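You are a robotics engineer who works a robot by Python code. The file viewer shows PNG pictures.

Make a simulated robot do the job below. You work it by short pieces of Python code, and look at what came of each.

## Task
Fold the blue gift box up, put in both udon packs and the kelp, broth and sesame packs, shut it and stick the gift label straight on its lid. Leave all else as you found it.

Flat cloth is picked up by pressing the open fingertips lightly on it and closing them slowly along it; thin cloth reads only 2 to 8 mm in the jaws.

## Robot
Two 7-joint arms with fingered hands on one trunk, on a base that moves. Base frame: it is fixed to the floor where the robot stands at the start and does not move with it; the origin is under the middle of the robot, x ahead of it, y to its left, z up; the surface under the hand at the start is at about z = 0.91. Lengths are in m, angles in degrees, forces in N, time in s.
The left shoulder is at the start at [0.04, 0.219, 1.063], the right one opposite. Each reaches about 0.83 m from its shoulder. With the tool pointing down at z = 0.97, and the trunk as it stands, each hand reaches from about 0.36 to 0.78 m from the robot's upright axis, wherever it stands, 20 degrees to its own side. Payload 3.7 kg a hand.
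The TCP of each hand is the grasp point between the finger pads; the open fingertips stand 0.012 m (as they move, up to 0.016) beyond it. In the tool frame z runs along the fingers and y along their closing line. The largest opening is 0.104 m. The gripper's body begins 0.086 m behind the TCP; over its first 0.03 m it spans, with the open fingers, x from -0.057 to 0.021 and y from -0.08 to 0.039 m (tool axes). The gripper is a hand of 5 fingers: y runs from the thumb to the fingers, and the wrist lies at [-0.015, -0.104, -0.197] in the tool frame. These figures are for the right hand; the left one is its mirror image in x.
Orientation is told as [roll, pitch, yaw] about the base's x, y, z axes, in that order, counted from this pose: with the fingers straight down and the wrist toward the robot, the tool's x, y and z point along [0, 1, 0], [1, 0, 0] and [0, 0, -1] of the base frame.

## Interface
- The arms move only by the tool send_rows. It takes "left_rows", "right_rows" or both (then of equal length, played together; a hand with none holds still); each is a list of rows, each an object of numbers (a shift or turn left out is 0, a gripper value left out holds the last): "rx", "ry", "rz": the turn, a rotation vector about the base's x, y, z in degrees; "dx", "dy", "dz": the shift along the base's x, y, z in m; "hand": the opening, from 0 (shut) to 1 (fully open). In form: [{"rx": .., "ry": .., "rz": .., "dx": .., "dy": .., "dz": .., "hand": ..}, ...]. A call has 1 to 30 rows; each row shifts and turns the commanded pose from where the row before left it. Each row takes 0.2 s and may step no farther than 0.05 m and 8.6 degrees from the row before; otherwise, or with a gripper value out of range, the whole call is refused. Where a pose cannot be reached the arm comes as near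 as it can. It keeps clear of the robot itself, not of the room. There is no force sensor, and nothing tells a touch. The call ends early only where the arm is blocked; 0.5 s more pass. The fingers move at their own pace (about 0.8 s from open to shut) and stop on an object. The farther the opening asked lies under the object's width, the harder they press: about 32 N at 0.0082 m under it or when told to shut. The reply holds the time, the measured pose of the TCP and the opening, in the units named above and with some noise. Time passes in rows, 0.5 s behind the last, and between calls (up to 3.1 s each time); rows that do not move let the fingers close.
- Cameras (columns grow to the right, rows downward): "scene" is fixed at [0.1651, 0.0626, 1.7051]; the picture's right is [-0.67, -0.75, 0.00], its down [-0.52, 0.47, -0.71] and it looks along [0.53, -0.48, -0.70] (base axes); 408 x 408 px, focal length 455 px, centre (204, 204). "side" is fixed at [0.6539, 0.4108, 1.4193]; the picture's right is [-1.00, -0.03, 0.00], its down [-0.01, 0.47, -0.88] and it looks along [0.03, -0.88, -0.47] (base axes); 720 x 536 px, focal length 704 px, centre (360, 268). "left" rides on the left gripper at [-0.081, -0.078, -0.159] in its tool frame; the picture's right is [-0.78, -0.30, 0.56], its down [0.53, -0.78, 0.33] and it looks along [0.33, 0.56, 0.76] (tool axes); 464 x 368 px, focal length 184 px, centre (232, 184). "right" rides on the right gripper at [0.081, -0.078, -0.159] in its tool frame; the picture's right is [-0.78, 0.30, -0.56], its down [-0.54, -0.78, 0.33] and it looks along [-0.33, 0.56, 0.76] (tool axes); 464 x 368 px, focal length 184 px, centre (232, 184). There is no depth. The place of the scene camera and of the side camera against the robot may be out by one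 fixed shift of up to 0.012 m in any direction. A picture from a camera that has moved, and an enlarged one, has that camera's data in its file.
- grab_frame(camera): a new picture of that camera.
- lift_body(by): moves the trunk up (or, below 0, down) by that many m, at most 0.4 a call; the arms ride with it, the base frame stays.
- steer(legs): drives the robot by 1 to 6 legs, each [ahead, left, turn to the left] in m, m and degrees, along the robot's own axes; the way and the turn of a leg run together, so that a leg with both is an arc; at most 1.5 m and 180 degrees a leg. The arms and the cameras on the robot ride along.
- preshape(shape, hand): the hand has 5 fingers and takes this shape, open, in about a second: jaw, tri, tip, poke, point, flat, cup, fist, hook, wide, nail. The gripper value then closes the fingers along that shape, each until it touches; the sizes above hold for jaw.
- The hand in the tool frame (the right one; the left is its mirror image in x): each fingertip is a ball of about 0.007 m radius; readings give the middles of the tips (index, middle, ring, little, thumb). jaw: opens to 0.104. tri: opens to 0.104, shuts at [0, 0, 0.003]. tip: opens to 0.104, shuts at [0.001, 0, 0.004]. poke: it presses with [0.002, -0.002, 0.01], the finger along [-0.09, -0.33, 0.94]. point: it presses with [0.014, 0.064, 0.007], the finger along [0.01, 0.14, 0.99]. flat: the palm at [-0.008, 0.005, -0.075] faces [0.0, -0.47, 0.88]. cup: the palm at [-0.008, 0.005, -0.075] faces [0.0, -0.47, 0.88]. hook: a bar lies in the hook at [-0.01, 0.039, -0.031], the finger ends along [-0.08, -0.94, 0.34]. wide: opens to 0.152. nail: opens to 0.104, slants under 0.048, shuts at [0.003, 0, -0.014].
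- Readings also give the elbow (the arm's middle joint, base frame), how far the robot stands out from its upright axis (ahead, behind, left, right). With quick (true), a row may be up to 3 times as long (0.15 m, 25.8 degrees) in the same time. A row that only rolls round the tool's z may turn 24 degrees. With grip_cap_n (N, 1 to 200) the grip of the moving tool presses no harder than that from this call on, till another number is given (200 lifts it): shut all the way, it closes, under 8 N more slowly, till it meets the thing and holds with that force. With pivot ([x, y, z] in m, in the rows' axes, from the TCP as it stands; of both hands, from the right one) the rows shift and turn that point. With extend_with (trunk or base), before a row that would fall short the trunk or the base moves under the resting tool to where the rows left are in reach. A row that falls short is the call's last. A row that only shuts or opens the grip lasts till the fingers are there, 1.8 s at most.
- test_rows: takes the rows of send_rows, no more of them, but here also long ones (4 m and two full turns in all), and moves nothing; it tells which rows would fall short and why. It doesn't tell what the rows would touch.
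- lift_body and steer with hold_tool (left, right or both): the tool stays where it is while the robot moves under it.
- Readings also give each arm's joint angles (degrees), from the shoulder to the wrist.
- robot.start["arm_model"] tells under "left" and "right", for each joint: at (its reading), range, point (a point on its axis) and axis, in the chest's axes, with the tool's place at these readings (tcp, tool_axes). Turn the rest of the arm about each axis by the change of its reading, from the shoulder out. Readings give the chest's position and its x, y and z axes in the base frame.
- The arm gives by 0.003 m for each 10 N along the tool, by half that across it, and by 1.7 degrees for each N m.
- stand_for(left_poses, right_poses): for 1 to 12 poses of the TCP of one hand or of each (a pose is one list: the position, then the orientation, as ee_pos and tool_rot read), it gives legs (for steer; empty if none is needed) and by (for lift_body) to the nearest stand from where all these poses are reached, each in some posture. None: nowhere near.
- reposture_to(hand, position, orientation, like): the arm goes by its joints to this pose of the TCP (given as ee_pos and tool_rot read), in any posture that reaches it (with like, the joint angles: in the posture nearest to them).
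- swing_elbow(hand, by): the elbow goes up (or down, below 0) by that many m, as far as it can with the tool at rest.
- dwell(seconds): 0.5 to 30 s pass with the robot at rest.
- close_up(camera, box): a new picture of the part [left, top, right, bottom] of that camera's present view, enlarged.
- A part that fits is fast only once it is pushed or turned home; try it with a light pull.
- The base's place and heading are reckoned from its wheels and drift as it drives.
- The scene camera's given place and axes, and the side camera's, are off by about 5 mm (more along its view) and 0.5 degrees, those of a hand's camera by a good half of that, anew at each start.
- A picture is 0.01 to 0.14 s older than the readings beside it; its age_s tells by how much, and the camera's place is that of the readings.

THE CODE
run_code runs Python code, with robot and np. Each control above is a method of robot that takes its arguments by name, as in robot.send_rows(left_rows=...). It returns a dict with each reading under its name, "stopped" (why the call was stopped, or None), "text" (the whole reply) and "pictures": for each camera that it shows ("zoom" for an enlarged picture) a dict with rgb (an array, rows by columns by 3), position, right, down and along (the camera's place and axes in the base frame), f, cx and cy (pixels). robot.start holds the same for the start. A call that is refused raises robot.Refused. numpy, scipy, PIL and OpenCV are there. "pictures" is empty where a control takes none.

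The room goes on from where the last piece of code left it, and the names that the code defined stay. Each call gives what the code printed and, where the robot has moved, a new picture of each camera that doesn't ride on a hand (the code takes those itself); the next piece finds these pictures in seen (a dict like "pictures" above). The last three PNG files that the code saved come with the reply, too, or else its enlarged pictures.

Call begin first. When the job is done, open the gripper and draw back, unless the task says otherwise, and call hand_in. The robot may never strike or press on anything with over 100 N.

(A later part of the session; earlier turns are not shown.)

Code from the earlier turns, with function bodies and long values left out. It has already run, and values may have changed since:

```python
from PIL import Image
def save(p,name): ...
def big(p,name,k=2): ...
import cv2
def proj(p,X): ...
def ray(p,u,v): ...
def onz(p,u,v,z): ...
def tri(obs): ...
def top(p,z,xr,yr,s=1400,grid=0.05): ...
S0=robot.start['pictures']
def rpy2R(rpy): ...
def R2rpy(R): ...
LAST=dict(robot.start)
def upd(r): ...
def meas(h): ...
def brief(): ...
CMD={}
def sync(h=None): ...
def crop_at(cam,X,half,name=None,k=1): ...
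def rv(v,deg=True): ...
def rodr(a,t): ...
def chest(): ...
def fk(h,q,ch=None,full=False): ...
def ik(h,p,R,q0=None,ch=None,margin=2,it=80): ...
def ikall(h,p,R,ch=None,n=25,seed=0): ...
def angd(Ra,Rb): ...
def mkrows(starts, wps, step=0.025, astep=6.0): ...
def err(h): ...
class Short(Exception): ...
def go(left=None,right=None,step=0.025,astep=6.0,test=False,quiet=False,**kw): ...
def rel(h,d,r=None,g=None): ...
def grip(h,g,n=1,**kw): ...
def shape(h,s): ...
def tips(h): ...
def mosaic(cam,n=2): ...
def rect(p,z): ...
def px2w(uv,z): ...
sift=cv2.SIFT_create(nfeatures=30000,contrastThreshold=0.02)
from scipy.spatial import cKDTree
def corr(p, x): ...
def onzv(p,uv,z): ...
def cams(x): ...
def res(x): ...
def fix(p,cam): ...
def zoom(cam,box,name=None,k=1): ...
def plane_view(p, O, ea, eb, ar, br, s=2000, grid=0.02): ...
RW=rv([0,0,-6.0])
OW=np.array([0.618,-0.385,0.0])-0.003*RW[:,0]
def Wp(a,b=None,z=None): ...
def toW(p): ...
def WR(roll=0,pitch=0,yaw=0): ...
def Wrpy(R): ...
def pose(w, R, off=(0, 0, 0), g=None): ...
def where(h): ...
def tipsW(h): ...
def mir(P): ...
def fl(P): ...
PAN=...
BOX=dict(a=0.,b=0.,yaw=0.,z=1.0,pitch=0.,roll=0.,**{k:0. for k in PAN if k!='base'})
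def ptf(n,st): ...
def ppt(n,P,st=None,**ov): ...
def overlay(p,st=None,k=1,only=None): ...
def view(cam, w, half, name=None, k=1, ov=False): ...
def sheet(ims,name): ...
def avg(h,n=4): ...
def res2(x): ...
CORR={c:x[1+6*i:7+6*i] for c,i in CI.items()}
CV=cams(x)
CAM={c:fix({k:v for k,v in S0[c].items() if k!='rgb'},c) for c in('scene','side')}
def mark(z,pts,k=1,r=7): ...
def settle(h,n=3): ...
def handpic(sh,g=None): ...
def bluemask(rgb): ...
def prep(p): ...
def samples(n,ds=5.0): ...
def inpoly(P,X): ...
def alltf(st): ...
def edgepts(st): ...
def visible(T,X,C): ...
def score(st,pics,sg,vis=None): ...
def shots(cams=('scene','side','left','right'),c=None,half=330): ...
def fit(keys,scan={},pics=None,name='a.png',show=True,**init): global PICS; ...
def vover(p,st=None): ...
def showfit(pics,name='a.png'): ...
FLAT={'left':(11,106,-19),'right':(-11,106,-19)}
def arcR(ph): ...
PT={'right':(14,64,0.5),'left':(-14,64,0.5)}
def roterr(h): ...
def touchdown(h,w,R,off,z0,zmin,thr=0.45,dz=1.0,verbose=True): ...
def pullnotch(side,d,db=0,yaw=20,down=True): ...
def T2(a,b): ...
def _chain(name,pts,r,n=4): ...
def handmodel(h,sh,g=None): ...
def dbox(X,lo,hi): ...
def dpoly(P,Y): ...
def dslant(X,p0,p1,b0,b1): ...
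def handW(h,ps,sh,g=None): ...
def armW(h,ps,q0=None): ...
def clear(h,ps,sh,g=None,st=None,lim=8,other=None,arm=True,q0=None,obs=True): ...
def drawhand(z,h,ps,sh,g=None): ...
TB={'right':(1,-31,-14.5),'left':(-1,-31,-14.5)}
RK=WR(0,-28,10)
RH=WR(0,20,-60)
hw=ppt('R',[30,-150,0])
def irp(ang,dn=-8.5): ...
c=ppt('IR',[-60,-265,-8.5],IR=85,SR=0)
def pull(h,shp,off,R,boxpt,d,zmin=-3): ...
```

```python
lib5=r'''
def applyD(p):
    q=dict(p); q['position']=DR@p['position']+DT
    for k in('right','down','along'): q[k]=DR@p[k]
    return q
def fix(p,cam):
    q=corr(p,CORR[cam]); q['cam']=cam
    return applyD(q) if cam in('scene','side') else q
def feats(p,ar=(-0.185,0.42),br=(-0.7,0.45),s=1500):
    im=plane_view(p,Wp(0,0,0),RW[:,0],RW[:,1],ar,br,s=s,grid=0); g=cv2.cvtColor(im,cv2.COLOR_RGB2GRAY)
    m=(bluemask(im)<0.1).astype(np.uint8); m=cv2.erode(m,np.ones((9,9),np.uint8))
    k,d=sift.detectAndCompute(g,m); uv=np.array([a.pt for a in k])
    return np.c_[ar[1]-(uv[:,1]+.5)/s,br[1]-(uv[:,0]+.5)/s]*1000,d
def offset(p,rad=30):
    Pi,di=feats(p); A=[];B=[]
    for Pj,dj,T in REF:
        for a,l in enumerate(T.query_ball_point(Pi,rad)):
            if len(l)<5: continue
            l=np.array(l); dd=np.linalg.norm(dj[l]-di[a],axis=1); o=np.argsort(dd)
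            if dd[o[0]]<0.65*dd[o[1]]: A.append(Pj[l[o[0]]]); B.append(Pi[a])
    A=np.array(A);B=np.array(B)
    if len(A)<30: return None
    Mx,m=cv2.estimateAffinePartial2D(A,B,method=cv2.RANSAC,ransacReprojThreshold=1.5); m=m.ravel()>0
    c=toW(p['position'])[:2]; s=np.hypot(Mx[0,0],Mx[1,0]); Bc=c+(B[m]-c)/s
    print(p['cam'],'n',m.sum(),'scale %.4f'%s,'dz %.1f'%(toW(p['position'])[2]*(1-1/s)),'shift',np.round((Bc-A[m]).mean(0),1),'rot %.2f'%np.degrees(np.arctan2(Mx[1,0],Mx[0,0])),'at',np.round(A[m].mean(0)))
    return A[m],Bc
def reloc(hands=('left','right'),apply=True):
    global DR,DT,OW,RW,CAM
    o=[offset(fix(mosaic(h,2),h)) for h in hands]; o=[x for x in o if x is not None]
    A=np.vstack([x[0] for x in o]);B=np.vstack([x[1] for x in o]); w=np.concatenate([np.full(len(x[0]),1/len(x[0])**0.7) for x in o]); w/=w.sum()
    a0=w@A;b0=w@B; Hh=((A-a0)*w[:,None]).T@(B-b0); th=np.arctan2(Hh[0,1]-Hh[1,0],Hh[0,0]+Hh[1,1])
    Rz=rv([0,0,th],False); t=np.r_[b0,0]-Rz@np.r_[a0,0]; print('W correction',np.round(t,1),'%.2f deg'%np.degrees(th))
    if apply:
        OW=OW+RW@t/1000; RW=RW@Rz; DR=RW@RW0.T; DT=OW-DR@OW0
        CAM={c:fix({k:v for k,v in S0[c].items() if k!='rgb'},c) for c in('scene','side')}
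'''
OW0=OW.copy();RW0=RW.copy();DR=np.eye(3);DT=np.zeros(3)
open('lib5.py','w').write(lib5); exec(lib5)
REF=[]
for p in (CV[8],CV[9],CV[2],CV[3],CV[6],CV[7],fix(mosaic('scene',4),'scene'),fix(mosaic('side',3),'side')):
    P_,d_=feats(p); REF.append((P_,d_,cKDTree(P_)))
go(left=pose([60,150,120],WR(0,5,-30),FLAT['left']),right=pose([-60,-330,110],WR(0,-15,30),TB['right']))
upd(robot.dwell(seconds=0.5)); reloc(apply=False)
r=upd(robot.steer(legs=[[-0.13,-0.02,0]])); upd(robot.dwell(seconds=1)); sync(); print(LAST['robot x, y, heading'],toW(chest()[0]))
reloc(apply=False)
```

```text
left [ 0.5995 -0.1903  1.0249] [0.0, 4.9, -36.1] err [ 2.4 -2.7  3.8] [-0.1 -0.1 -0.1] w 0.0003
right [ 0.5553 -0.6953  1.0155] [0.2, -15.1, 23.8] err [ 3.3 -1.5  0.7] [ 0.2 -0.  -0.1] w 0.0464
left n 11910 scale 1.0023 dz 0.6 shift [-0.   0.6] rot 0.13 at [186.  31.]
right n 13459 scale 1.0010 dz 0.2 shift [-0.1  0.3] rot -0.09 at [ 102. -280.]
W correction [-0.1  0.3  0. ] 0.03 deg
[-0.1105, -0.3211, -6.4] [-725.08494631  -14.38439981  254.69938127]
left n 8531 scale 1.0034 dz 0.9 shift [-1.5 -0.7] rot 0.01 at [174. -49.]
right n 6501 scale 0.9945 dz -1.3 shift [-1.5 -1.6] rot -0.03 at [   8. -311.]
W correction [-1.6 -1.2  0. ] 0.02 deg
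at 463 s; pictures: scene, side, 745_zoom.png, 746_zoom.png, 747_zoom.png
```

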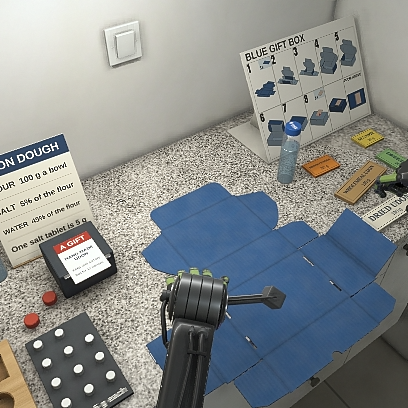

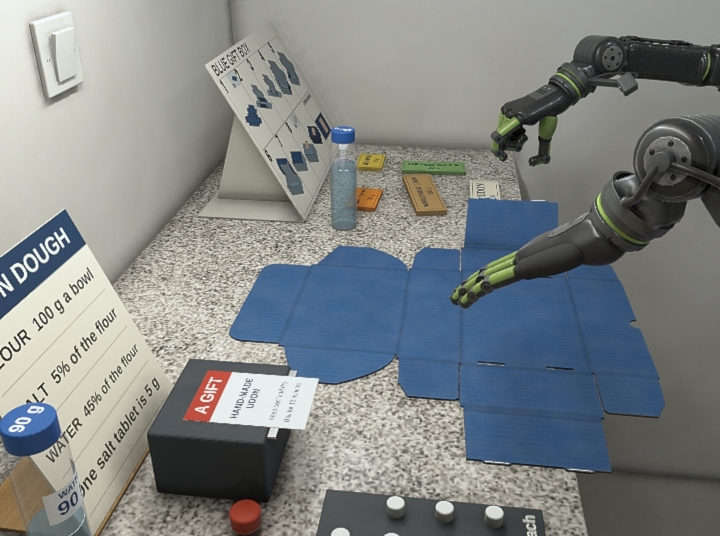

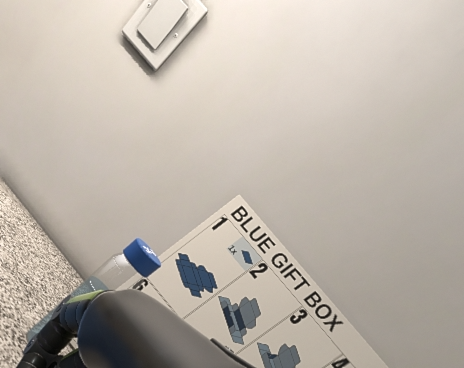

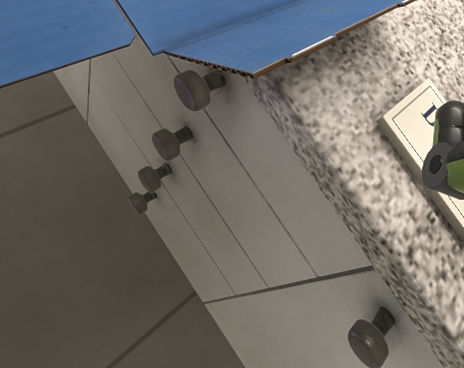

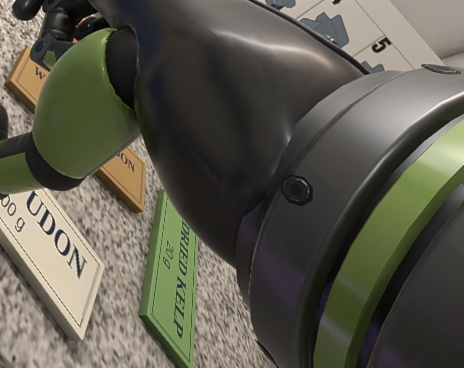

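```python
def blank(): Image.new('RGB',(8,8)).save('z.png')
reloc()
shape('left','nail'); grip('left',0.44,2); shape('right','flat'); upd(robot.dwell(seconds=1.5)); settle('right'); settle('left')
print(LAST['left_fingertips'],LAST['right_fingertips'])
RKl=WR(0,-28,-10); RHr=WR(0,20,55)
hw=ppt('L',[-10,150,0]); hold=pose([hw[0],hw[1],5],RHr,FLAT['right'])
print(clear('right',hold,'flat'))
def ilp(ang,dn=-8.5,da=0): return pose(ppt('IL',[-59+da,265,dn],SL=ang/2,IL=ang/2),RKl,TB['left'])
for ang in (0,30,60,90,100): print(ang,clear('left',ilp(ang),'nail',0.44,dict(SL=ang/2,IL=ang/2),lim=4,other=(hold,'flat')))
c0=ppt('IL',[-59,265,-13])
go(left=[pose([-200,230,110],RKl,TB['left']),pose([c0[0]-28,c0[1],50],RKl,TB['left'])])
go(right=[pose([-130,-200,130],WR(0,10,45),FLAT['right']),pose([hw[0],hw[1]-60,70],RHr,FLAT['right']),pose([hw[0],hw[1],30],RHr,FLAT['right'])])
z=touchdown('right',hw,RHr,FLAT['right'],11,-4,thr=1.2)
go(left=ilp(0,-13,-28),step=0.01)
sheet([view('left',c0,80)['im'],view('side',c0,80)['im']],'a.png'); where('left'); print(tipsW('left')[[0,4]])
```

```text
left n 8571 scale 1.0034 dz 0.9 shift [-1.5 -0.7] rot 0.01 at [175. -50.]
right n 6343 scale 0.9943 dz -1.3 shift [-1.5 -1.6] rot -0.03 at [   7. -316.]
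W correction [-1.6 -1.2  0. ] 0.03 deg
[[-0.0009, 0.0297, -0.0139], [0.0089, -0.0039, -0.0469], [0.0254, -0.0067, -0.0547], [0.0367, -0.0081, -0.0622], [-0.0005, -0.0288, -0.0149]] [[0.011, 0.0961, -0.0236], [-0.0108, 0.1061, -0.0188], [-0.0323, 0.0977, -0.0244], [-0.055, 0.0754, -0.0362], [0.0401, 0.0567, -0.0462]]
{'L': ('middle_tip', -4), 'counter': ('middle_tip', -2)}
0 {'IL': ('thumb_tip', 0)}
30 {'IL': ('thumb_tip', 0)}
60 {'IL': ('thumb_tip', 0)}
90 {'IL': ('thumb_tip', 0), 'OTHER': ('cam', 'cam', 19)}
100 {'IL': ('thumb_tip', 0), 'OTHER': ('cam', 'cam', 11)}
left [ 0.4327 -0.1386  0.966 ] [0.1, -27.9, -15.9] err [-2.1  0.2  3.4] [0.1 0.1 0.1] w 0.0452
right [ 0.389  -0.3263  0.9618] [0.0, 20.0, 49.1] err [ 1.1 -0.5  2.6] [ 0.  -0.   0.1] w 0.0002
touch [(10.0, 0.07), (9.0, 0.07), (8.0, 0.07), (7.0, 0.07), (6.0, 0.07), (5.0, 0.29), (4.0, 0.47), (3.0, 0.57), (2.0, 0.85), (1.0, 1.08), (0.0, 1.08), (-1.0, 1.37)] [[-182.3, 123.6, 13.6], [-158.5, 118.9, 6.4]]
left [ 0.4331 -0.1376  0.8977] [0.0, -27.7, -15.9] err [-1.7  1.2 -2.1] [0.1 0.3 0.1] w 0.0452
left W [-205.   228.   -13.1] [ -0.  -27.7  -9.9] err [-1.8  1.  -2.1] [0.1 0.3 0.1] q [49.1, 67.2, -71.7, 120.5, 3.9, -44.0, 76.4] w 0.0452
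[[-185.64024963  223.69234473   13.01216143]
 [-237.0489406   233.09727302  -13.29570462]]
at 490 s; pictures: scene, side, a.png
```

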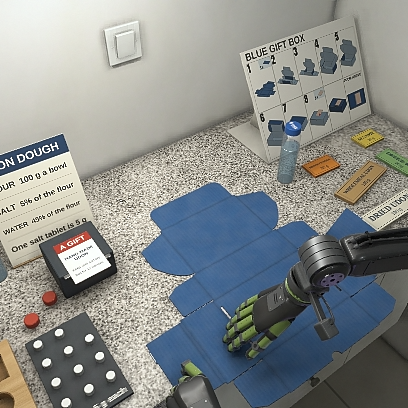

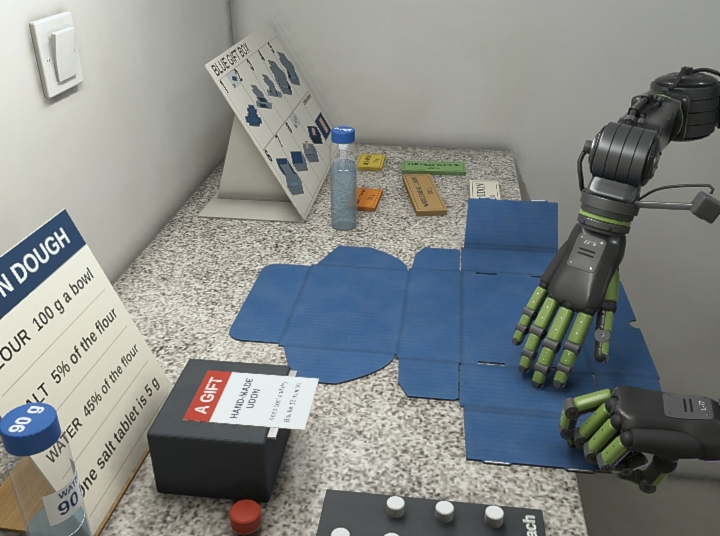

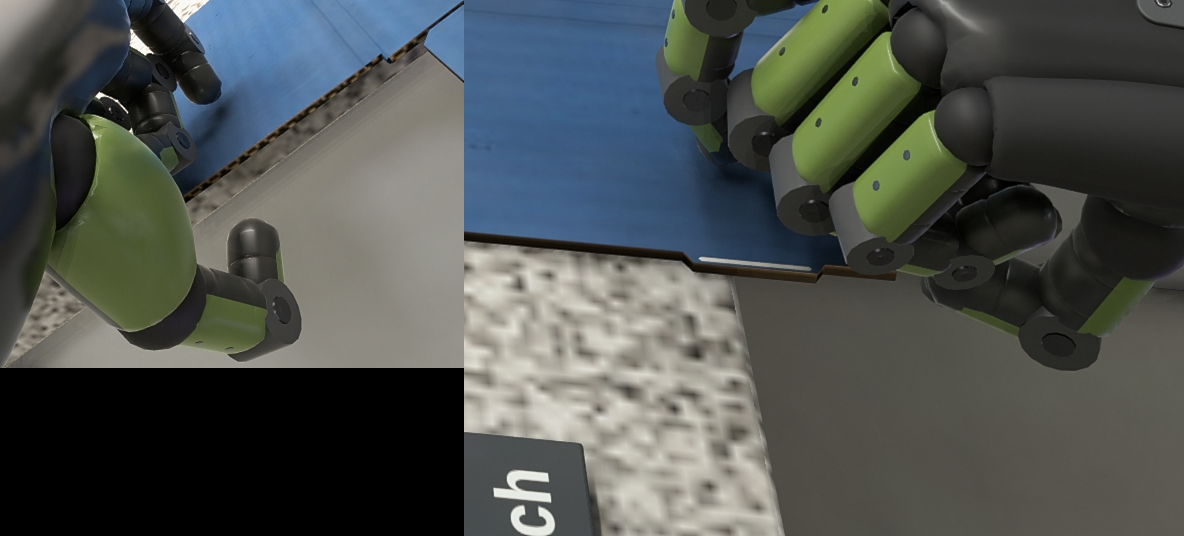

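```python
go(left=ilp(0,-13),step=0.006,quiet=True)
go(left=[ilp(a) for a in range(0,91,5)],step=0.01)
fit(['a','b','yaw','IL','L'],scan={'IL':(20,70)},SL=45,IL=45,show=False); P1=PICS
c=toW(CMD['left'][0]+CMD['left'][1]@np.array(TB['left'])/1000)
go(left=[pose(c+[-2,45,-8],RKl,TB['left']),pose(c+[-10,75,10],RKl,TB['left'])],step=0.008)
fit(['a','b','yaw','IL','L'],scan={'IL':(0,70)},SL=27,show=False); showfit([PICS[1],PICS[2]],'b.png')
```

```text
left [ 0.4574 -0.1946  0.9783] [-0.1, -27.7, -16.1] err [ 0.6  0.9 -0.4] [-0.   0.3 -0.2] w 0.0456
BOX {'a': -149.2, 'b': -33.2, 'yaw': 0.1, 'L': -0.1, 'SL': 45, 'IL': 45.4, 'SR': 24.1, 'IR': 30.5}
left [ 0.4544 -0.1194  0.9891] [-0.2, -27.7, -16.0] err [-0.2  0.4  0.4] [-0.1  0.3 -0.1] w 0.0463
BOX {'a': -149.1, 'b': -32.8, 'yaw': -0.1, 'L': 1.5, 'SL': 27, 'IL': 14.6, 'SR': 24.1, 'IR': 30.5}
at 498 s; pictures: scene, side, b.png
```

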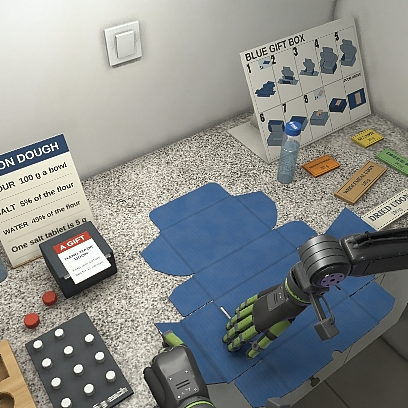

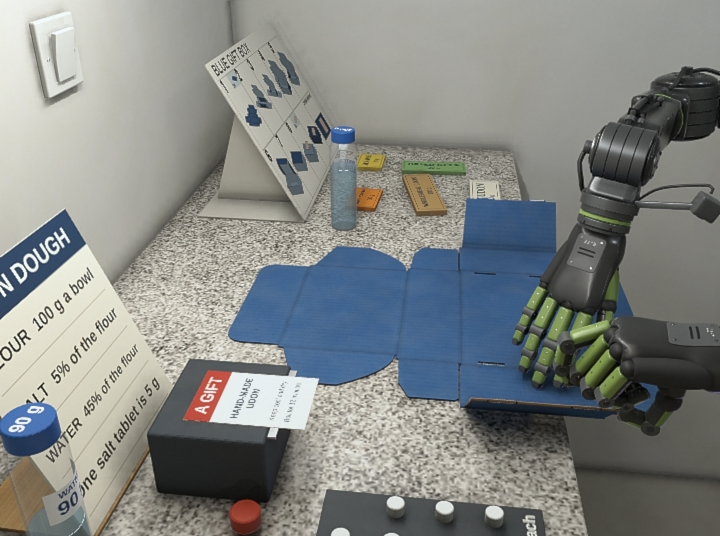

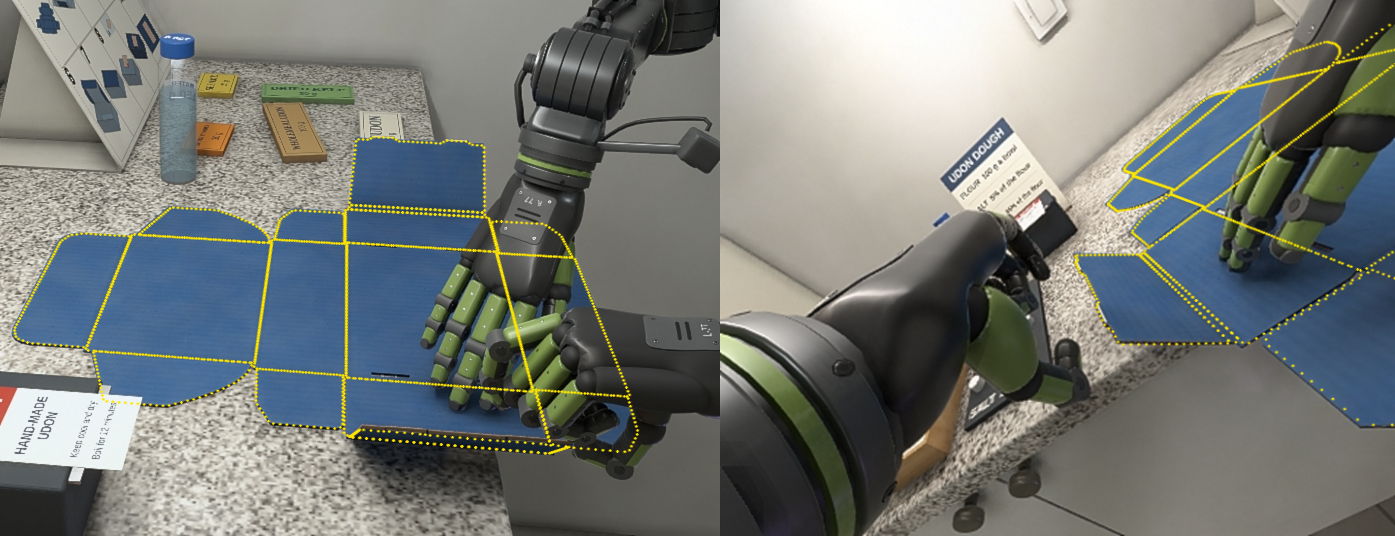

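```python
BOX.update(L=0,SL=23,IL=23)
def fp(ang,dn=-8.5,r=66,b=30): return pose(ppt('F',[-76-r,b,dn],F=ang),WR(0,-28,-15),TB['left'])
for hb,yaw,angs in(([-12,10],70,(0,30,50,65,75)),([40,15],75,(65,90,105,115,125))):
    hw=ppt('base',hb); hold=pose([hw[0],hw[1],6],WR(0,20,yaw),FLAT['right'])
    for ang in angs: print(hb,ang,clear('left',fp(ang),'nail',0.44,dict(F=ang),lim=4,other=(hold,'flat')),clear('right',hold,'flat',None,dict(F=ang)))
blank()
```

```text
[-12, 10] 0 {'F': ('thumb_tip', 0), 'OTHER': ('index', 'thumb_tip', 3)} {'base': ('middle_tip', -3), 'counter': ('middle_tip', -1)}
[-12, 10] 30 {'F': ('thumb_tip', -1), 'OTHER': ('index', 'thumb_tip', 9)} {'base': ('middle_tip', -3), 'counter': ('middle_tip', -1)}
[-12, 10] 50 {'F': ('thumb_tip', -1), 'OTHER': ('index_tip', 'thumb', 19)} {'base': ('middle_tip', -3), 'counter': ('middle_tip', -1)}
[-12, 10] 65 {'F': ('thumb_tip', -1), 'OTHER': ('index', 'index', 23)} {'base': ('middle_tip', -3), 'counter': ('middle_tip', -1)}
[-12, 10] 75 {'F': ('thumb_tip', -1), 'OTHER': ('index', 'index', 25)} {'base': ('middle_tip', -3), 'F': ('thumb_tip', 7), 'counter': ('middle_tip', -1)}
[40, 15] 65 {'F': ('thumb_tip', -1)} {'base': ('middle_tip', -3), 'counter': ('middle_tip', -1)}
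[40, 15] 90 {'F': ('thumb_tip', -1)} {'base': ('middle_tip', -3), 'counter': ('middle_tip', -1)}
[40, 15] 105 {'F': ('thumb_tip', -1), 'OTHER': ('index', 'palm', 26)} {'base': ('middle_tip', -3), 'counter': ('middle_tip', -1)}
[40, 15] 115 {'F': ('thumb_tip', -1), 'OTHER': ('index', 'palm', 23)} {'base': ('middle_tip', -3), 'counter': ('middle_tip', -1)}
[40, 15] 125 {'F': ('thumb_tip', -1), 'OTHER': ('index_tip', 'index', 22)} {'base': ('middle_tip', -3), 'F': ('thumb', 5), 'counter': ('middle_tip', -1)}
at 498 s; pictures: z.png
```

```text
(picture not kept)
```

```python
hw0=toW(CMD['right'][0]+CMD['right'][1]@np.array(FLAT['right'])/1000)
RH1=WR(0,20,70); hw=ppt('base',[-12,-10])
go(right=[pose([hw0[0],hw0[1],30],RHr,FLAT['right']),pose([hw[0],hw[1],30],RH1,FLAT['right'])],left=pose([-260,230,100],RKl,TB['left']))
z=touchdown('right',hw,RH1,FLAT['right'],8,-4,thr=1.4); hold=CMD['right']
RKf=WR(0,-28,-15)
def fp(ang,dn=-8.5,r=66,b=45): return pose(ppt('F',[-76-r,b,dn],F=ang),RKf,TB['left'])
c=ppt('F',[-76-95,45,-13],F=0)
path=[pose([c[0]-15,c[1]+60,70],RKf,TB['left']),pose([c[0]-10,c[1],20],RKf,TB['left']),pose(c,RKf,TB['left']),fp(0,-13)]
for p_ in path: print(clear('left',p_,'nail',0.44,other=(hold,'flat')))
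go(left=path[:3]); go(left=path[3],step=0.006,quiet=True)
go(left=[fp(a) for a in range(0,56,5)],step=0.01)
fit(['a','b','yaw','F','FL','FR'],scan={'F':(20,70)},F=55,show=False); P1=PICS
go(left=[fp(a) for a in range(50,19,-5)],step=0.01)
fit(['a','b','yaw','F','FL','FR'],scan={'F':(10,60)},show=False); showfit([PICS[1],PICS[2]],'b.png')
```

```text
left [ 0.4124 -0.1393  1.0116] [-0.2, -27.7, -15.9] err [ 0.6 -1.  -1. ] [-0.1  0.3 -0. ] w 0.0463
right [ 0.3937 -0.5001  0.9626] [-0.1, 20.1, 64.3] err [1.5 1.9 3.4] [-0.1 -0.   0.3] w 0.0002
touch [(7.0, 0.07), (6.0, 0.07), (5.0, 0.16), (4.0, 0.38), (3.0, 0.57), (2.0, 0.76), (1.0, 0.98), (0.0, 1.29), (-1.0, 1.27), (-2.0, 1.49)] [[-183.4, -40.3, 13.0], [-159.9, -40.2, 6.4]]
{'IK': 4}
{}
{'F': ('index_tip', 7)}
{'F': ('thumb', 3)}
left [ 0.3267 -0.3541  0.9006] [0.0, -28.1, -20.7] err [-1.9 -2.8  0. ] [-0.  -0.1  0.3] w 0.0463
left [ 0.377  -0.3587  0.9629] [0.0, -28.2, -20.8] err [-1.5 -2.1  0.2] [-0.1 -0.2  0.2] w 0.0461
BOX {'a': -145.1, 'b': -34.3, 'yaw': 0.0, 'F': 52.1, 'FL': -0.5, 'FR': -0.4, 'SL': 23, 'IL': 23, 'SR': 24.1, 'IR': 30.5}
left [ 0.3603 -0.3576  0.9271] [0.0, -28.1, -20.7] err [-1.9 -1.  -1. ] [-0.  -0.1  0.3] w 0.0448
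BOX {'a': -147.4, 'b': -34.1, 'yaw': 0.1, 'F': 22.9, 'FL': -0.7, 'FR': -0.2, 'SL': 23, 'IL': 23, 'SR': 24.1, 'IR': 30.5}
at 518 s; pictures: scene, side, b.png
```

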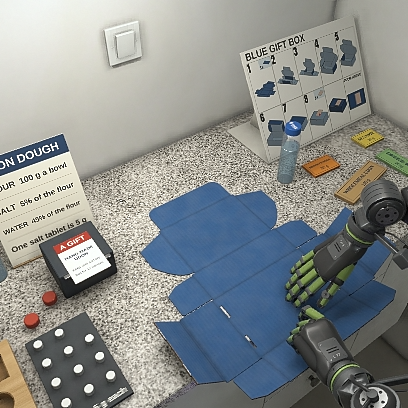

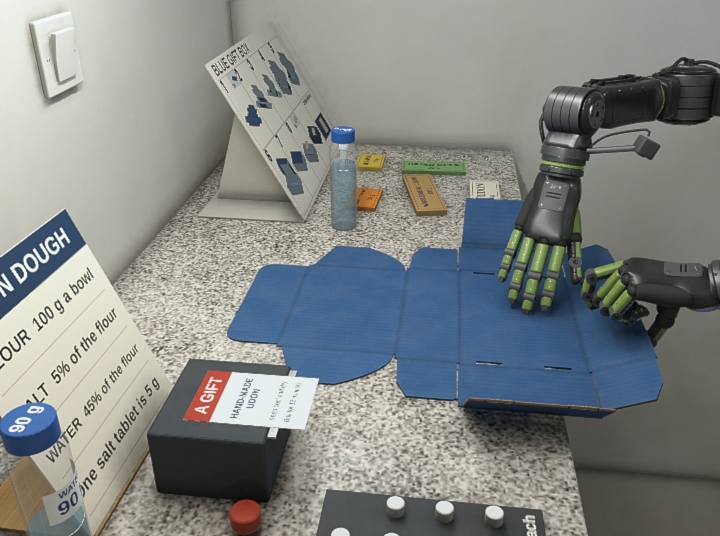

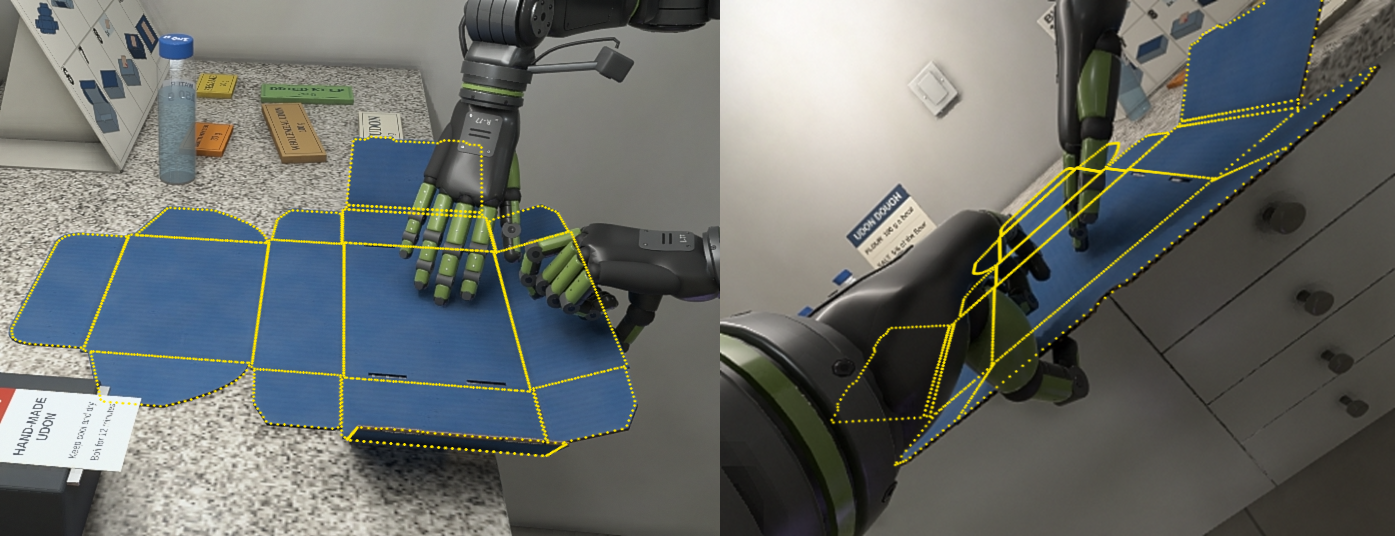

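```python
RH2=WR(0,20,78); hw0=hw; hw=ppt('base',[42,30])
go(right=[pose([hw0[0],hw0[1],25],RH1,FLAT['right']),pose([hw[0],hw[1],25],RH2,FLAT['right'])],quiet=True)
z=touchdown('right',hw,RH2,FLAT['right'],8,-4,thr=1.4); hold=CMD['right']
for ang in (90,105,120): print(clear('left',fp(ang),'nail',0.44,dict(F=ang),lim=4,other=(hold,'flat')),clear('right',hold,'flat',None,dict(F=ang)))
go(left=[fp(a) for a in range(20,121,5)],step=0.01)
fit(['a','b','yaw','F'],scan={'F':(90,130)},F=118,show=False); P1=PICS; showfit([PICS[1],PICS[2]],'a.png')
go(left=[fp(a) for a in range(115,64,-5)],step=0.01)
fit(['a','b','yaw','F','IL'],scan={'F':(60,110)},show=False); showfit([PICS[1],PICS[2]],'b.png')
```

```text
touch [(7.0, 0.0), (6.0, 0.0), (5.0, 0.14), (4.0, 0.44), (3.0, 0.53), (2.0, 0.82), (1.0, 0.92), (0.0, 1.14), (-1.0, 1.33), (-2.0, 1.45)] [[-129.1, -6.5, 13.5], [-106.9, -1.3, 6.9]]
{'F': ('thumb_tip', -1)} {'base': ('middle', -7), 'B': ('ring_tip', 7), 'counter': ('middle_tip', -9)}
{'F': ('thumb_tip', -1)} {'base': ('middle', -7), 'B': ('ring_tip', 7), 'counter': ('middle_tip', -9)}
{'F': ('thumb_tip', -1), 'OTHER': ('index', 'palm', 26)} {'base': ('middle', -7), 'B': ('ring_tip', 7), 'counter': ('middle_tip', -9)}
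left [ 0.4497 -0.3663  0.9762] [-0.3, -28.0, -20.7] err [-0.3 -0.7  1.2] [-0.2  0.1  0.1] w 0.0443
BOX {'a': -142.2, 'b': -32.7, 'yaw': -0.2, 'F': 118.6, 'SL': 23, 'IL': 23, 'SR': 24.1, 'IR': 30.5}
left [ 0.3937 -0.3586  0.9692] [-0.2, -28.0, -20.6] err [-1.  -0.7 -0.6] [-0.2  0.1  0.3] w 0.046
BOX {'a': -141.9, 'b': -33.0, 'yaw': -0.1, 'F': 74.4, 'SL': 23, 'IL': 24.6, 'SR': 24.1, 'IR': 30.5}
at 534 s; pictures: scene, side, a.png, b.png
```

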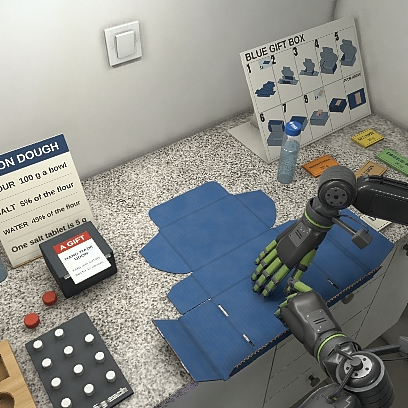

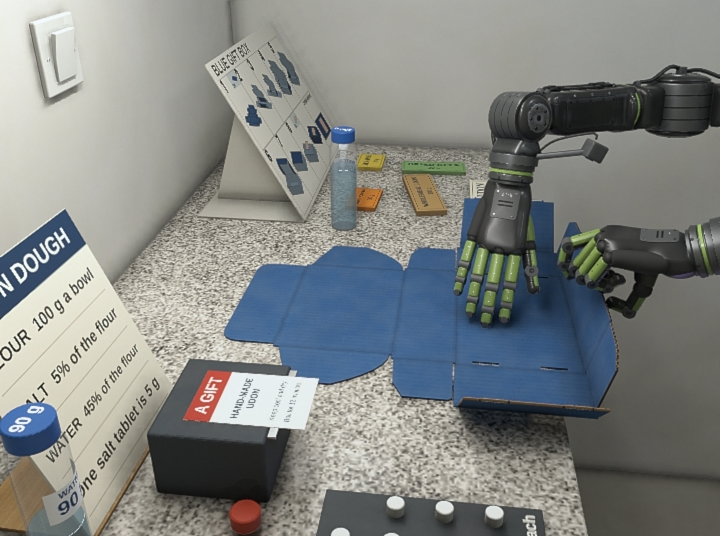

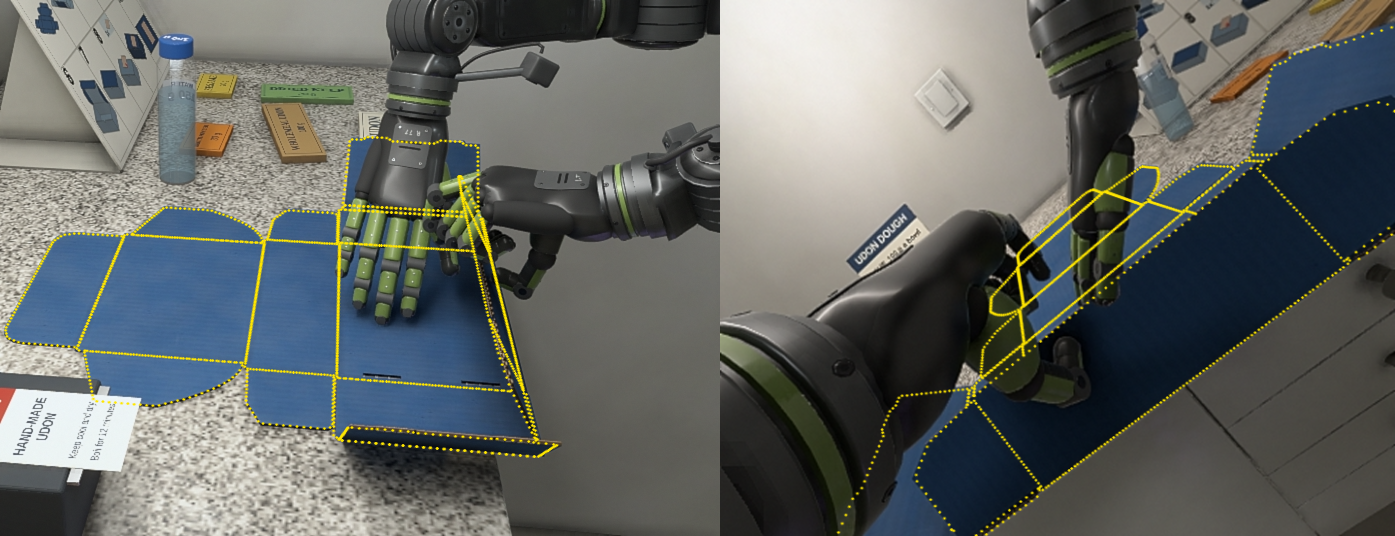

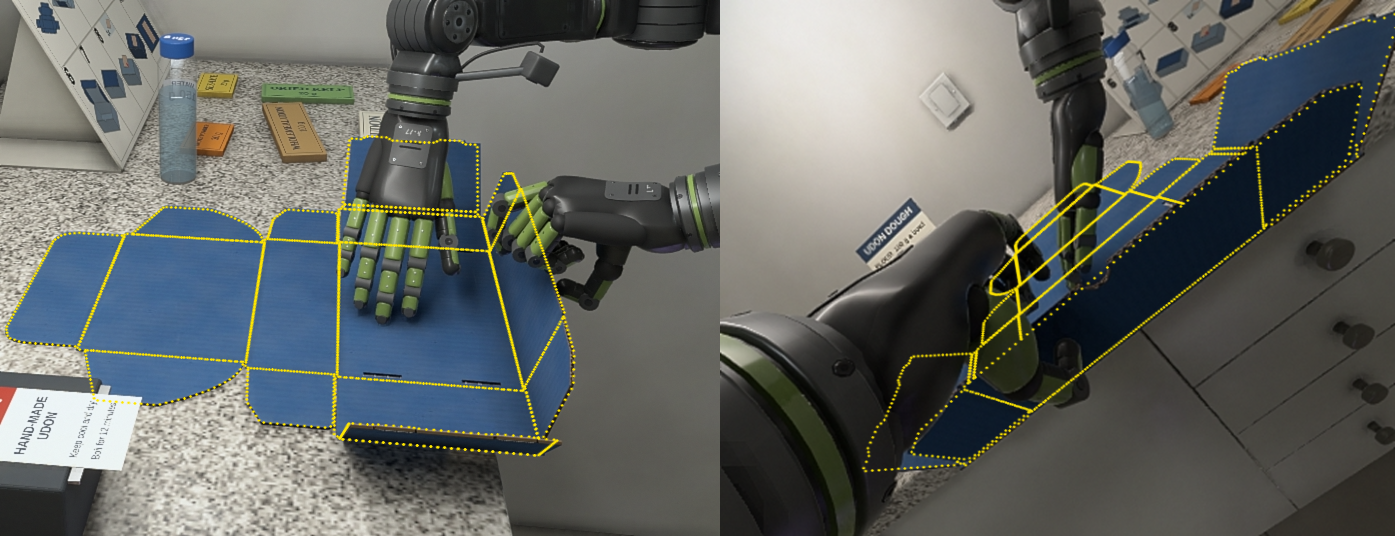

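```python
fit(['L','IL','R','IR'],show=False,pics=PICS)
RH3=WR(0,20,85); hw0=hw; hw=ppt('base',[62,30]); h2=pose([hw[0],hw[1],6],RH3,FLAT['right'])
for ang in (120,138): print(clear('left',fp(ang),'nail',0.44,dict(F=ang),lim=4,other=(h2,'flat')),clear('right',h2,'flat',None,dict(F=ang)))
go(right=[pose([hw0[0],hw0[1],20],RH2,FLAT['right']),pose([hw[0],hw[1],20],RH3,FLAT['right'])],quiet=True)
z=touchdown('right',hw,RH3,FLAT['right'],8,-4,thr=1.4); hold=CMD['right']
go(left=[fp(a) for a in list(range(70,136,5))+[138]],step=0.01)
fit(['a','b','yaw','F'],scan={'F':(110,150)},F=138,show=False); P1=PICS
go(left=[fp(a) for a in range(135,69,-5)],step=0.01)
fit(['a','b','yaw','F','IL','L'],scan={'F':(60,110)},show=False); showfit([PICS[1],PICS[2]],'b.png')
```

```text
BOX {'a': -141.9, 'b': -33.0, 'F': 74.4, 'L': 1.3, 'SL': 23, 'IL': 22.2, 'R': -0.1, 'SR': 24.1, 'IR': 30.3}
{'F': ('thumb_tip', -1)} {'base': ('middle_tip', -3), 'B': ('ring_tip', 4), 'counter': ('middle_tip', -1)}
{'F': ('thumb_tip', -1), 'OTHER': ('index', 'index', 23)} {'base': ('middle_tip', -3), 'B': ('ring_tip', 4), 'counter': ('middle_tip', -1)}
touch [(7.0, 0.11), (6.0, 0.17), (5.0, 0.11), (4.0, 0.52), (3.0, 0.6), (2.0, 0.74), (1.0, 0.83), (0.0, 1.15), (-1.0, 1.44)] [[-101.3, -7.5, 12.9], [-79.1, 0.2, 6.9]]
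left [ 0.4692 -0.3683  0.9652] [-0.2, -28.1, -20.8] err [-4.1 -1.4  1.2] [-0.2 -0.   0.1] w 0.0466
BOX {'a': -141.3, 'b': -32.0, 'yaw': -0.5, 'F': 135.7, 'L': 1.3, 'SL': 23, 'IL': 22.2, 'SR': 24.1, 'IR': 30.3}
left [ 0.4002 -0.358   0.9718] [-0.1, -28.1, -20.8] err [-0.8 -0.7 -0.9] [-0.1 -0.1  0.1] w 0.0445
BOX {'a': -141.4, 'b': -32.2, 'yaw': -0.6, 'F': 93.8, 'L': 1.8, 'SL': 23, 'IL': 20.3, 'SR': 24.1, 'IR': 30.3}
at 550 s; pictures: scene, side, b.png
```

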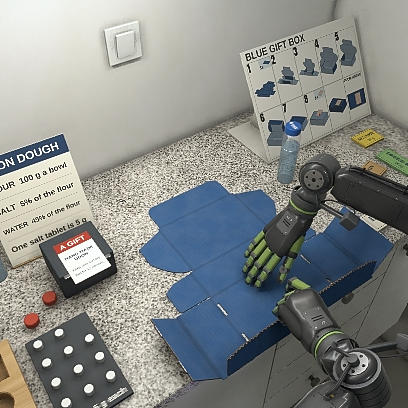

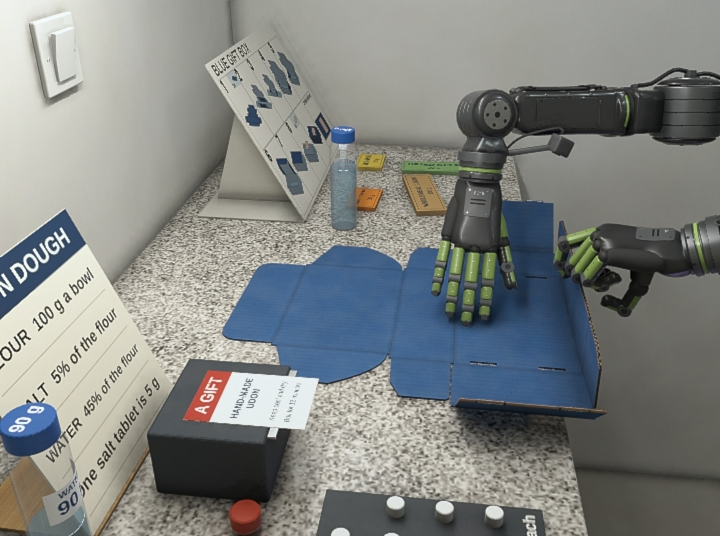

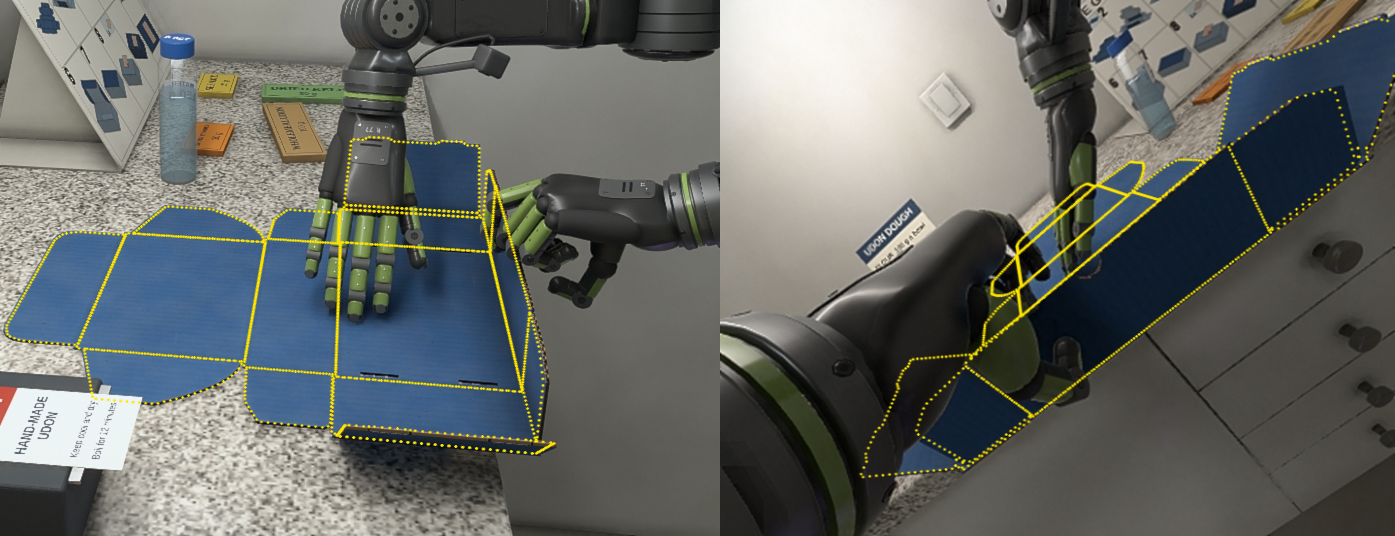

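```python
c=toW(CMD['left'][0]+CMD['left'][1]@np.array(TB['left'])/1000)
go(left=[pose(c+[-15,0,30],RKf,TB['left']),pose([-270,200,130],WR(0,-10,-30),TB['left'])],right=[pose([hw[0],hw[1],50],RH3,FLAT['right']),pose([-40,-150,150],WR(0,5,50),FLAT['right'])])
fit(['a','b','yaw','F','FL','FR','IL','L','R','IR'],scan={'IL':(10,40),'FR':(-16,16),'FL':(-16,16),'F':(84,100)})
view('side',ppt('IL',[0,240]),110,'b.png',ov=True)
```

```text
left [ 0.3929 -0.1774  1.0313] [0.1, -10.1, -36.0] err [ 0.  -0.1 -0.6] [ 0.  -0.1 -0. ] w 0.0445
right [ 0.4721 -0.5978  1.0504] [-0.2, 5.0, 44.0] err [-1.  -0.5 -0.7] [-0.1 -0.1 -0. ] w 0.0002
BOX {'a': -140.7, 'b': -31.9, 'yaw': -0.7, 'F': 90.8, 'FL': -1.3, 'FR': -2.3, 'L': 1.6, 'SL': 23, 'IL': 14.5, 'R': -0.3, 'SR': 24.1, 'IR': 30.7}
at 553 s; pictures: scene, side, a.png, b.png
```

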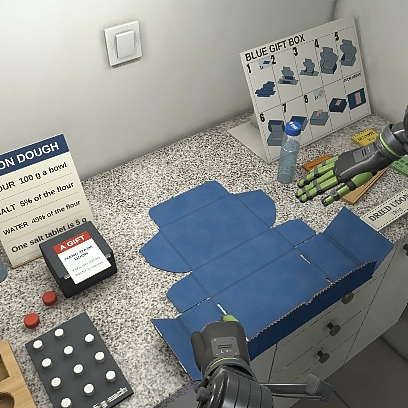

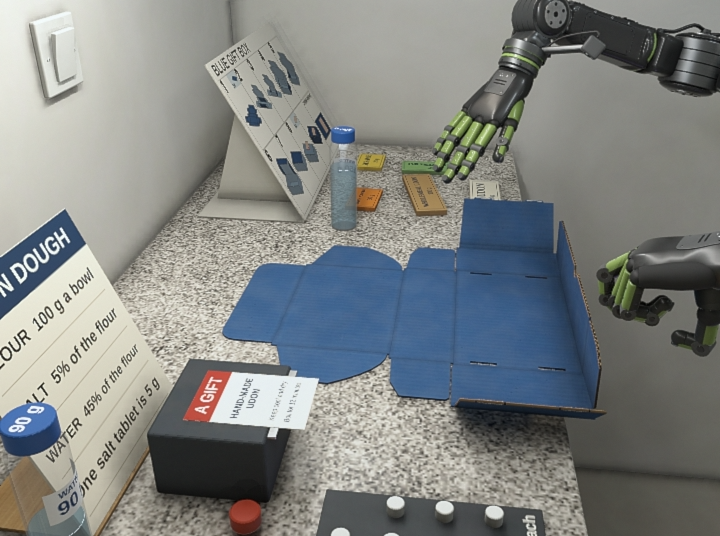

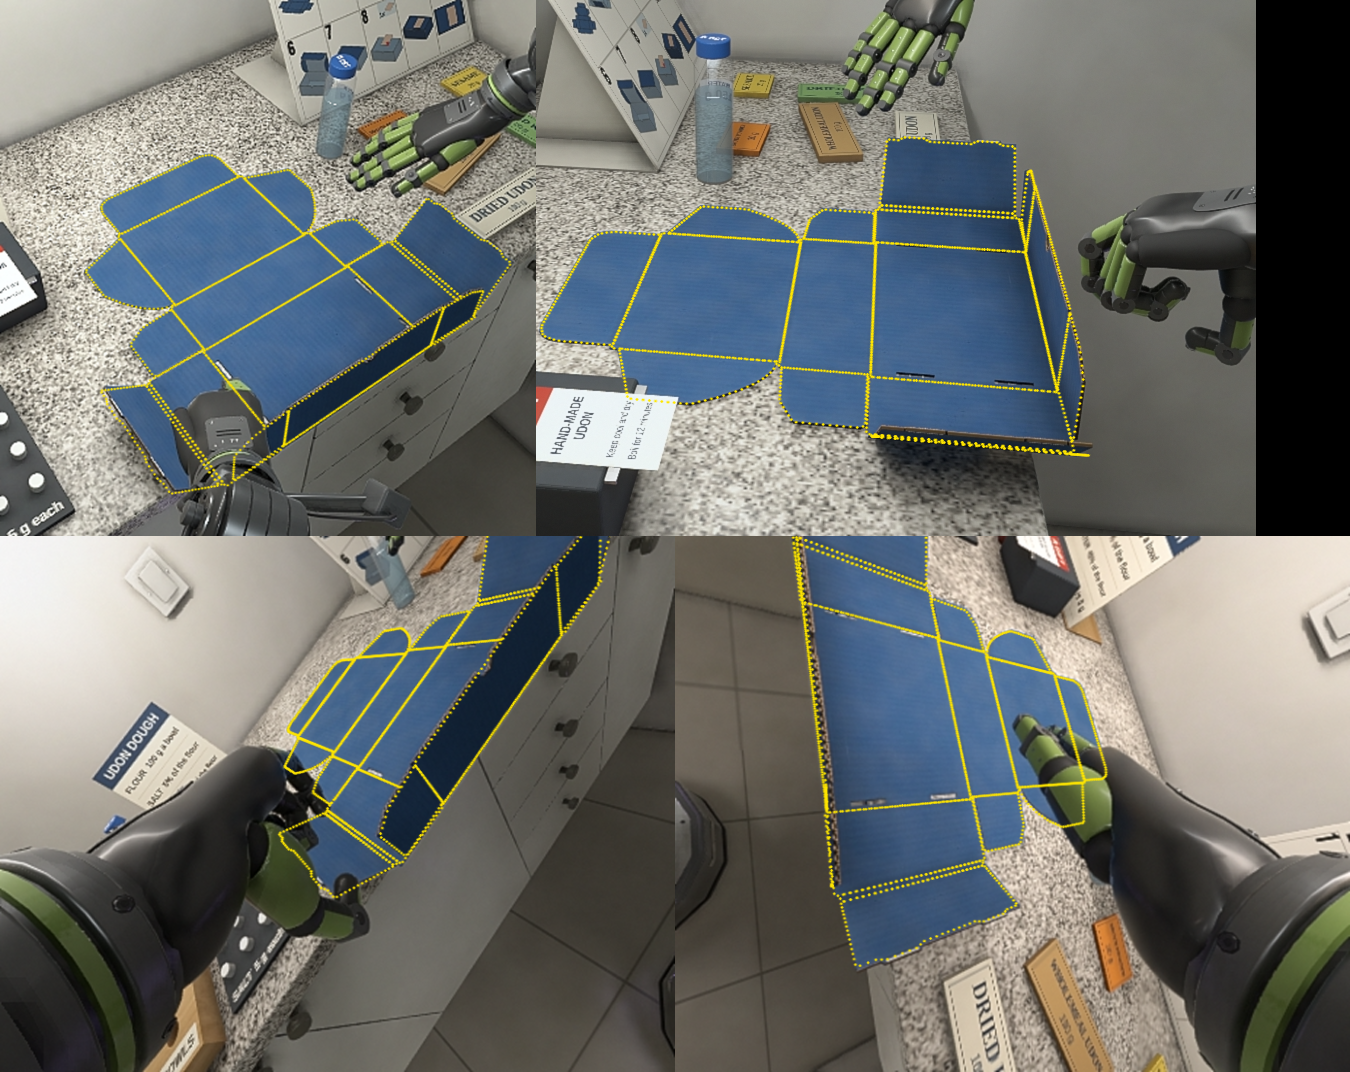

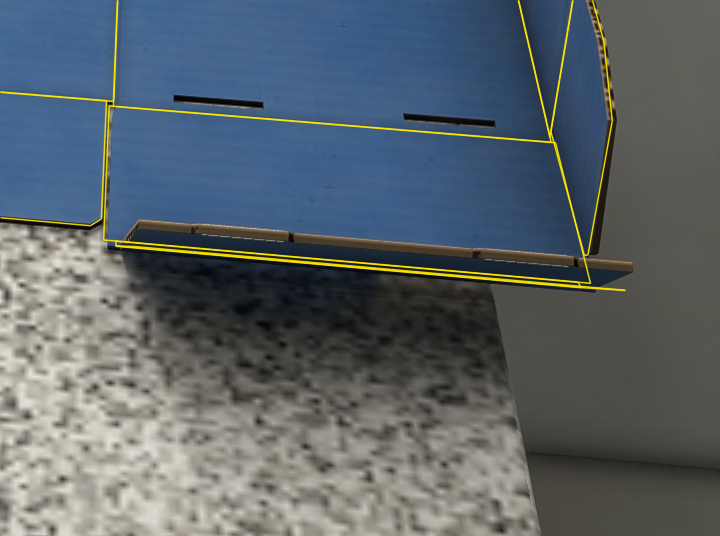

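```python
BOX.update(IL=27,SL=23,L=1,FL=0,FR=0,R=0)
def mind(h,ps,sh,g,sts,skip=()):
    N,X,r=handW(h,ps,sh,g); best=(1e9,None)
    for st in sts:
        T=alltf(dict(BOX,**st))
        for n in PAN:
            if n in skip: continue
            R,t=T[n]; d=dpoly(PAN[n][3],(X-t)@R)-1-r; i=d.argmin()
            if d[i]<best[0]: best=(float(d[i]),n,str(N[i]))
    return best
res_=[]
sts=[dict(B=132,lid=8),dict(B=115,lid=8)]
for sh,off in(('flat',FLAT['left']),('point',PT['left'])):
  for a in(-30,-15,0):
    for b in(-20,20,60):
      for yaw in(-50,-65,-80,-95):
        for pit in(-25,-15,-5,5):
          for roll in(-20,0,20):
            w=ppt('base',[a,b,7]); ps=pose(w,WR(roll,pit,yaw),off)
            N,X,r=handW('left',ps,sh); 
            if (X[:,2]-r).min()<-1: continue
            res_.append((mind('left',ps,sh,None,sts,skip=('base','L')),sh,a,b,yaw,pit,roll))
res_.sort(key=lambda x:-x[0][0])
for b in(-20,20,60):
    for x_ in [x_ for x_ in res_ if x_[3]==b][:4]: print(x_)
blank()
```

```text
((-8.670344550762916, 'F', 'index'), 'flat', -30, -20, -50, 5, 20)
((-8.716427310823294, 'F', 'middle'), 'flat', -30, -20, -65, 5, 20)
((-9.305693204926596, 'F', 'index'), 'point', -30, -20, -50, -15, 20)
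((-10.290833922593167, 'F', 'palm'), 'point', -30, -20, -50, -15, 0)
((3.3266521276806778, 'BL', 'palm'), 'flat', 0, 20, -80, -15, 0)
((-6.59593678407478, 'WL', 'wrist'), 'point', -15, 20, -50, -15, -20)
((-7.901410188163503, 'F', 'middle_tip'), 'point', -30, 20, -50, -5, 20)
((-8.573675110065503, 'F', 'thumb'), 'flat', -30, 20, -95, -15, 0)
((-3.299345961115449, 'WL', 'palm'), 'flat', -30, 60, -65, 5, -20)
((-3.6336300807717326, 'FL', 'thumb'), 'point', -15, 60, -50, -15, -20)
((-3.8182402120181553, 'BL', 'palm'), 'point', -30, 60, -65, -15, -20)
((-4.3428632585468705, 'WL', 'palm'), 'flat', 0, 60, -80, -5, 0)
at 553 s; pictures: z.png
```

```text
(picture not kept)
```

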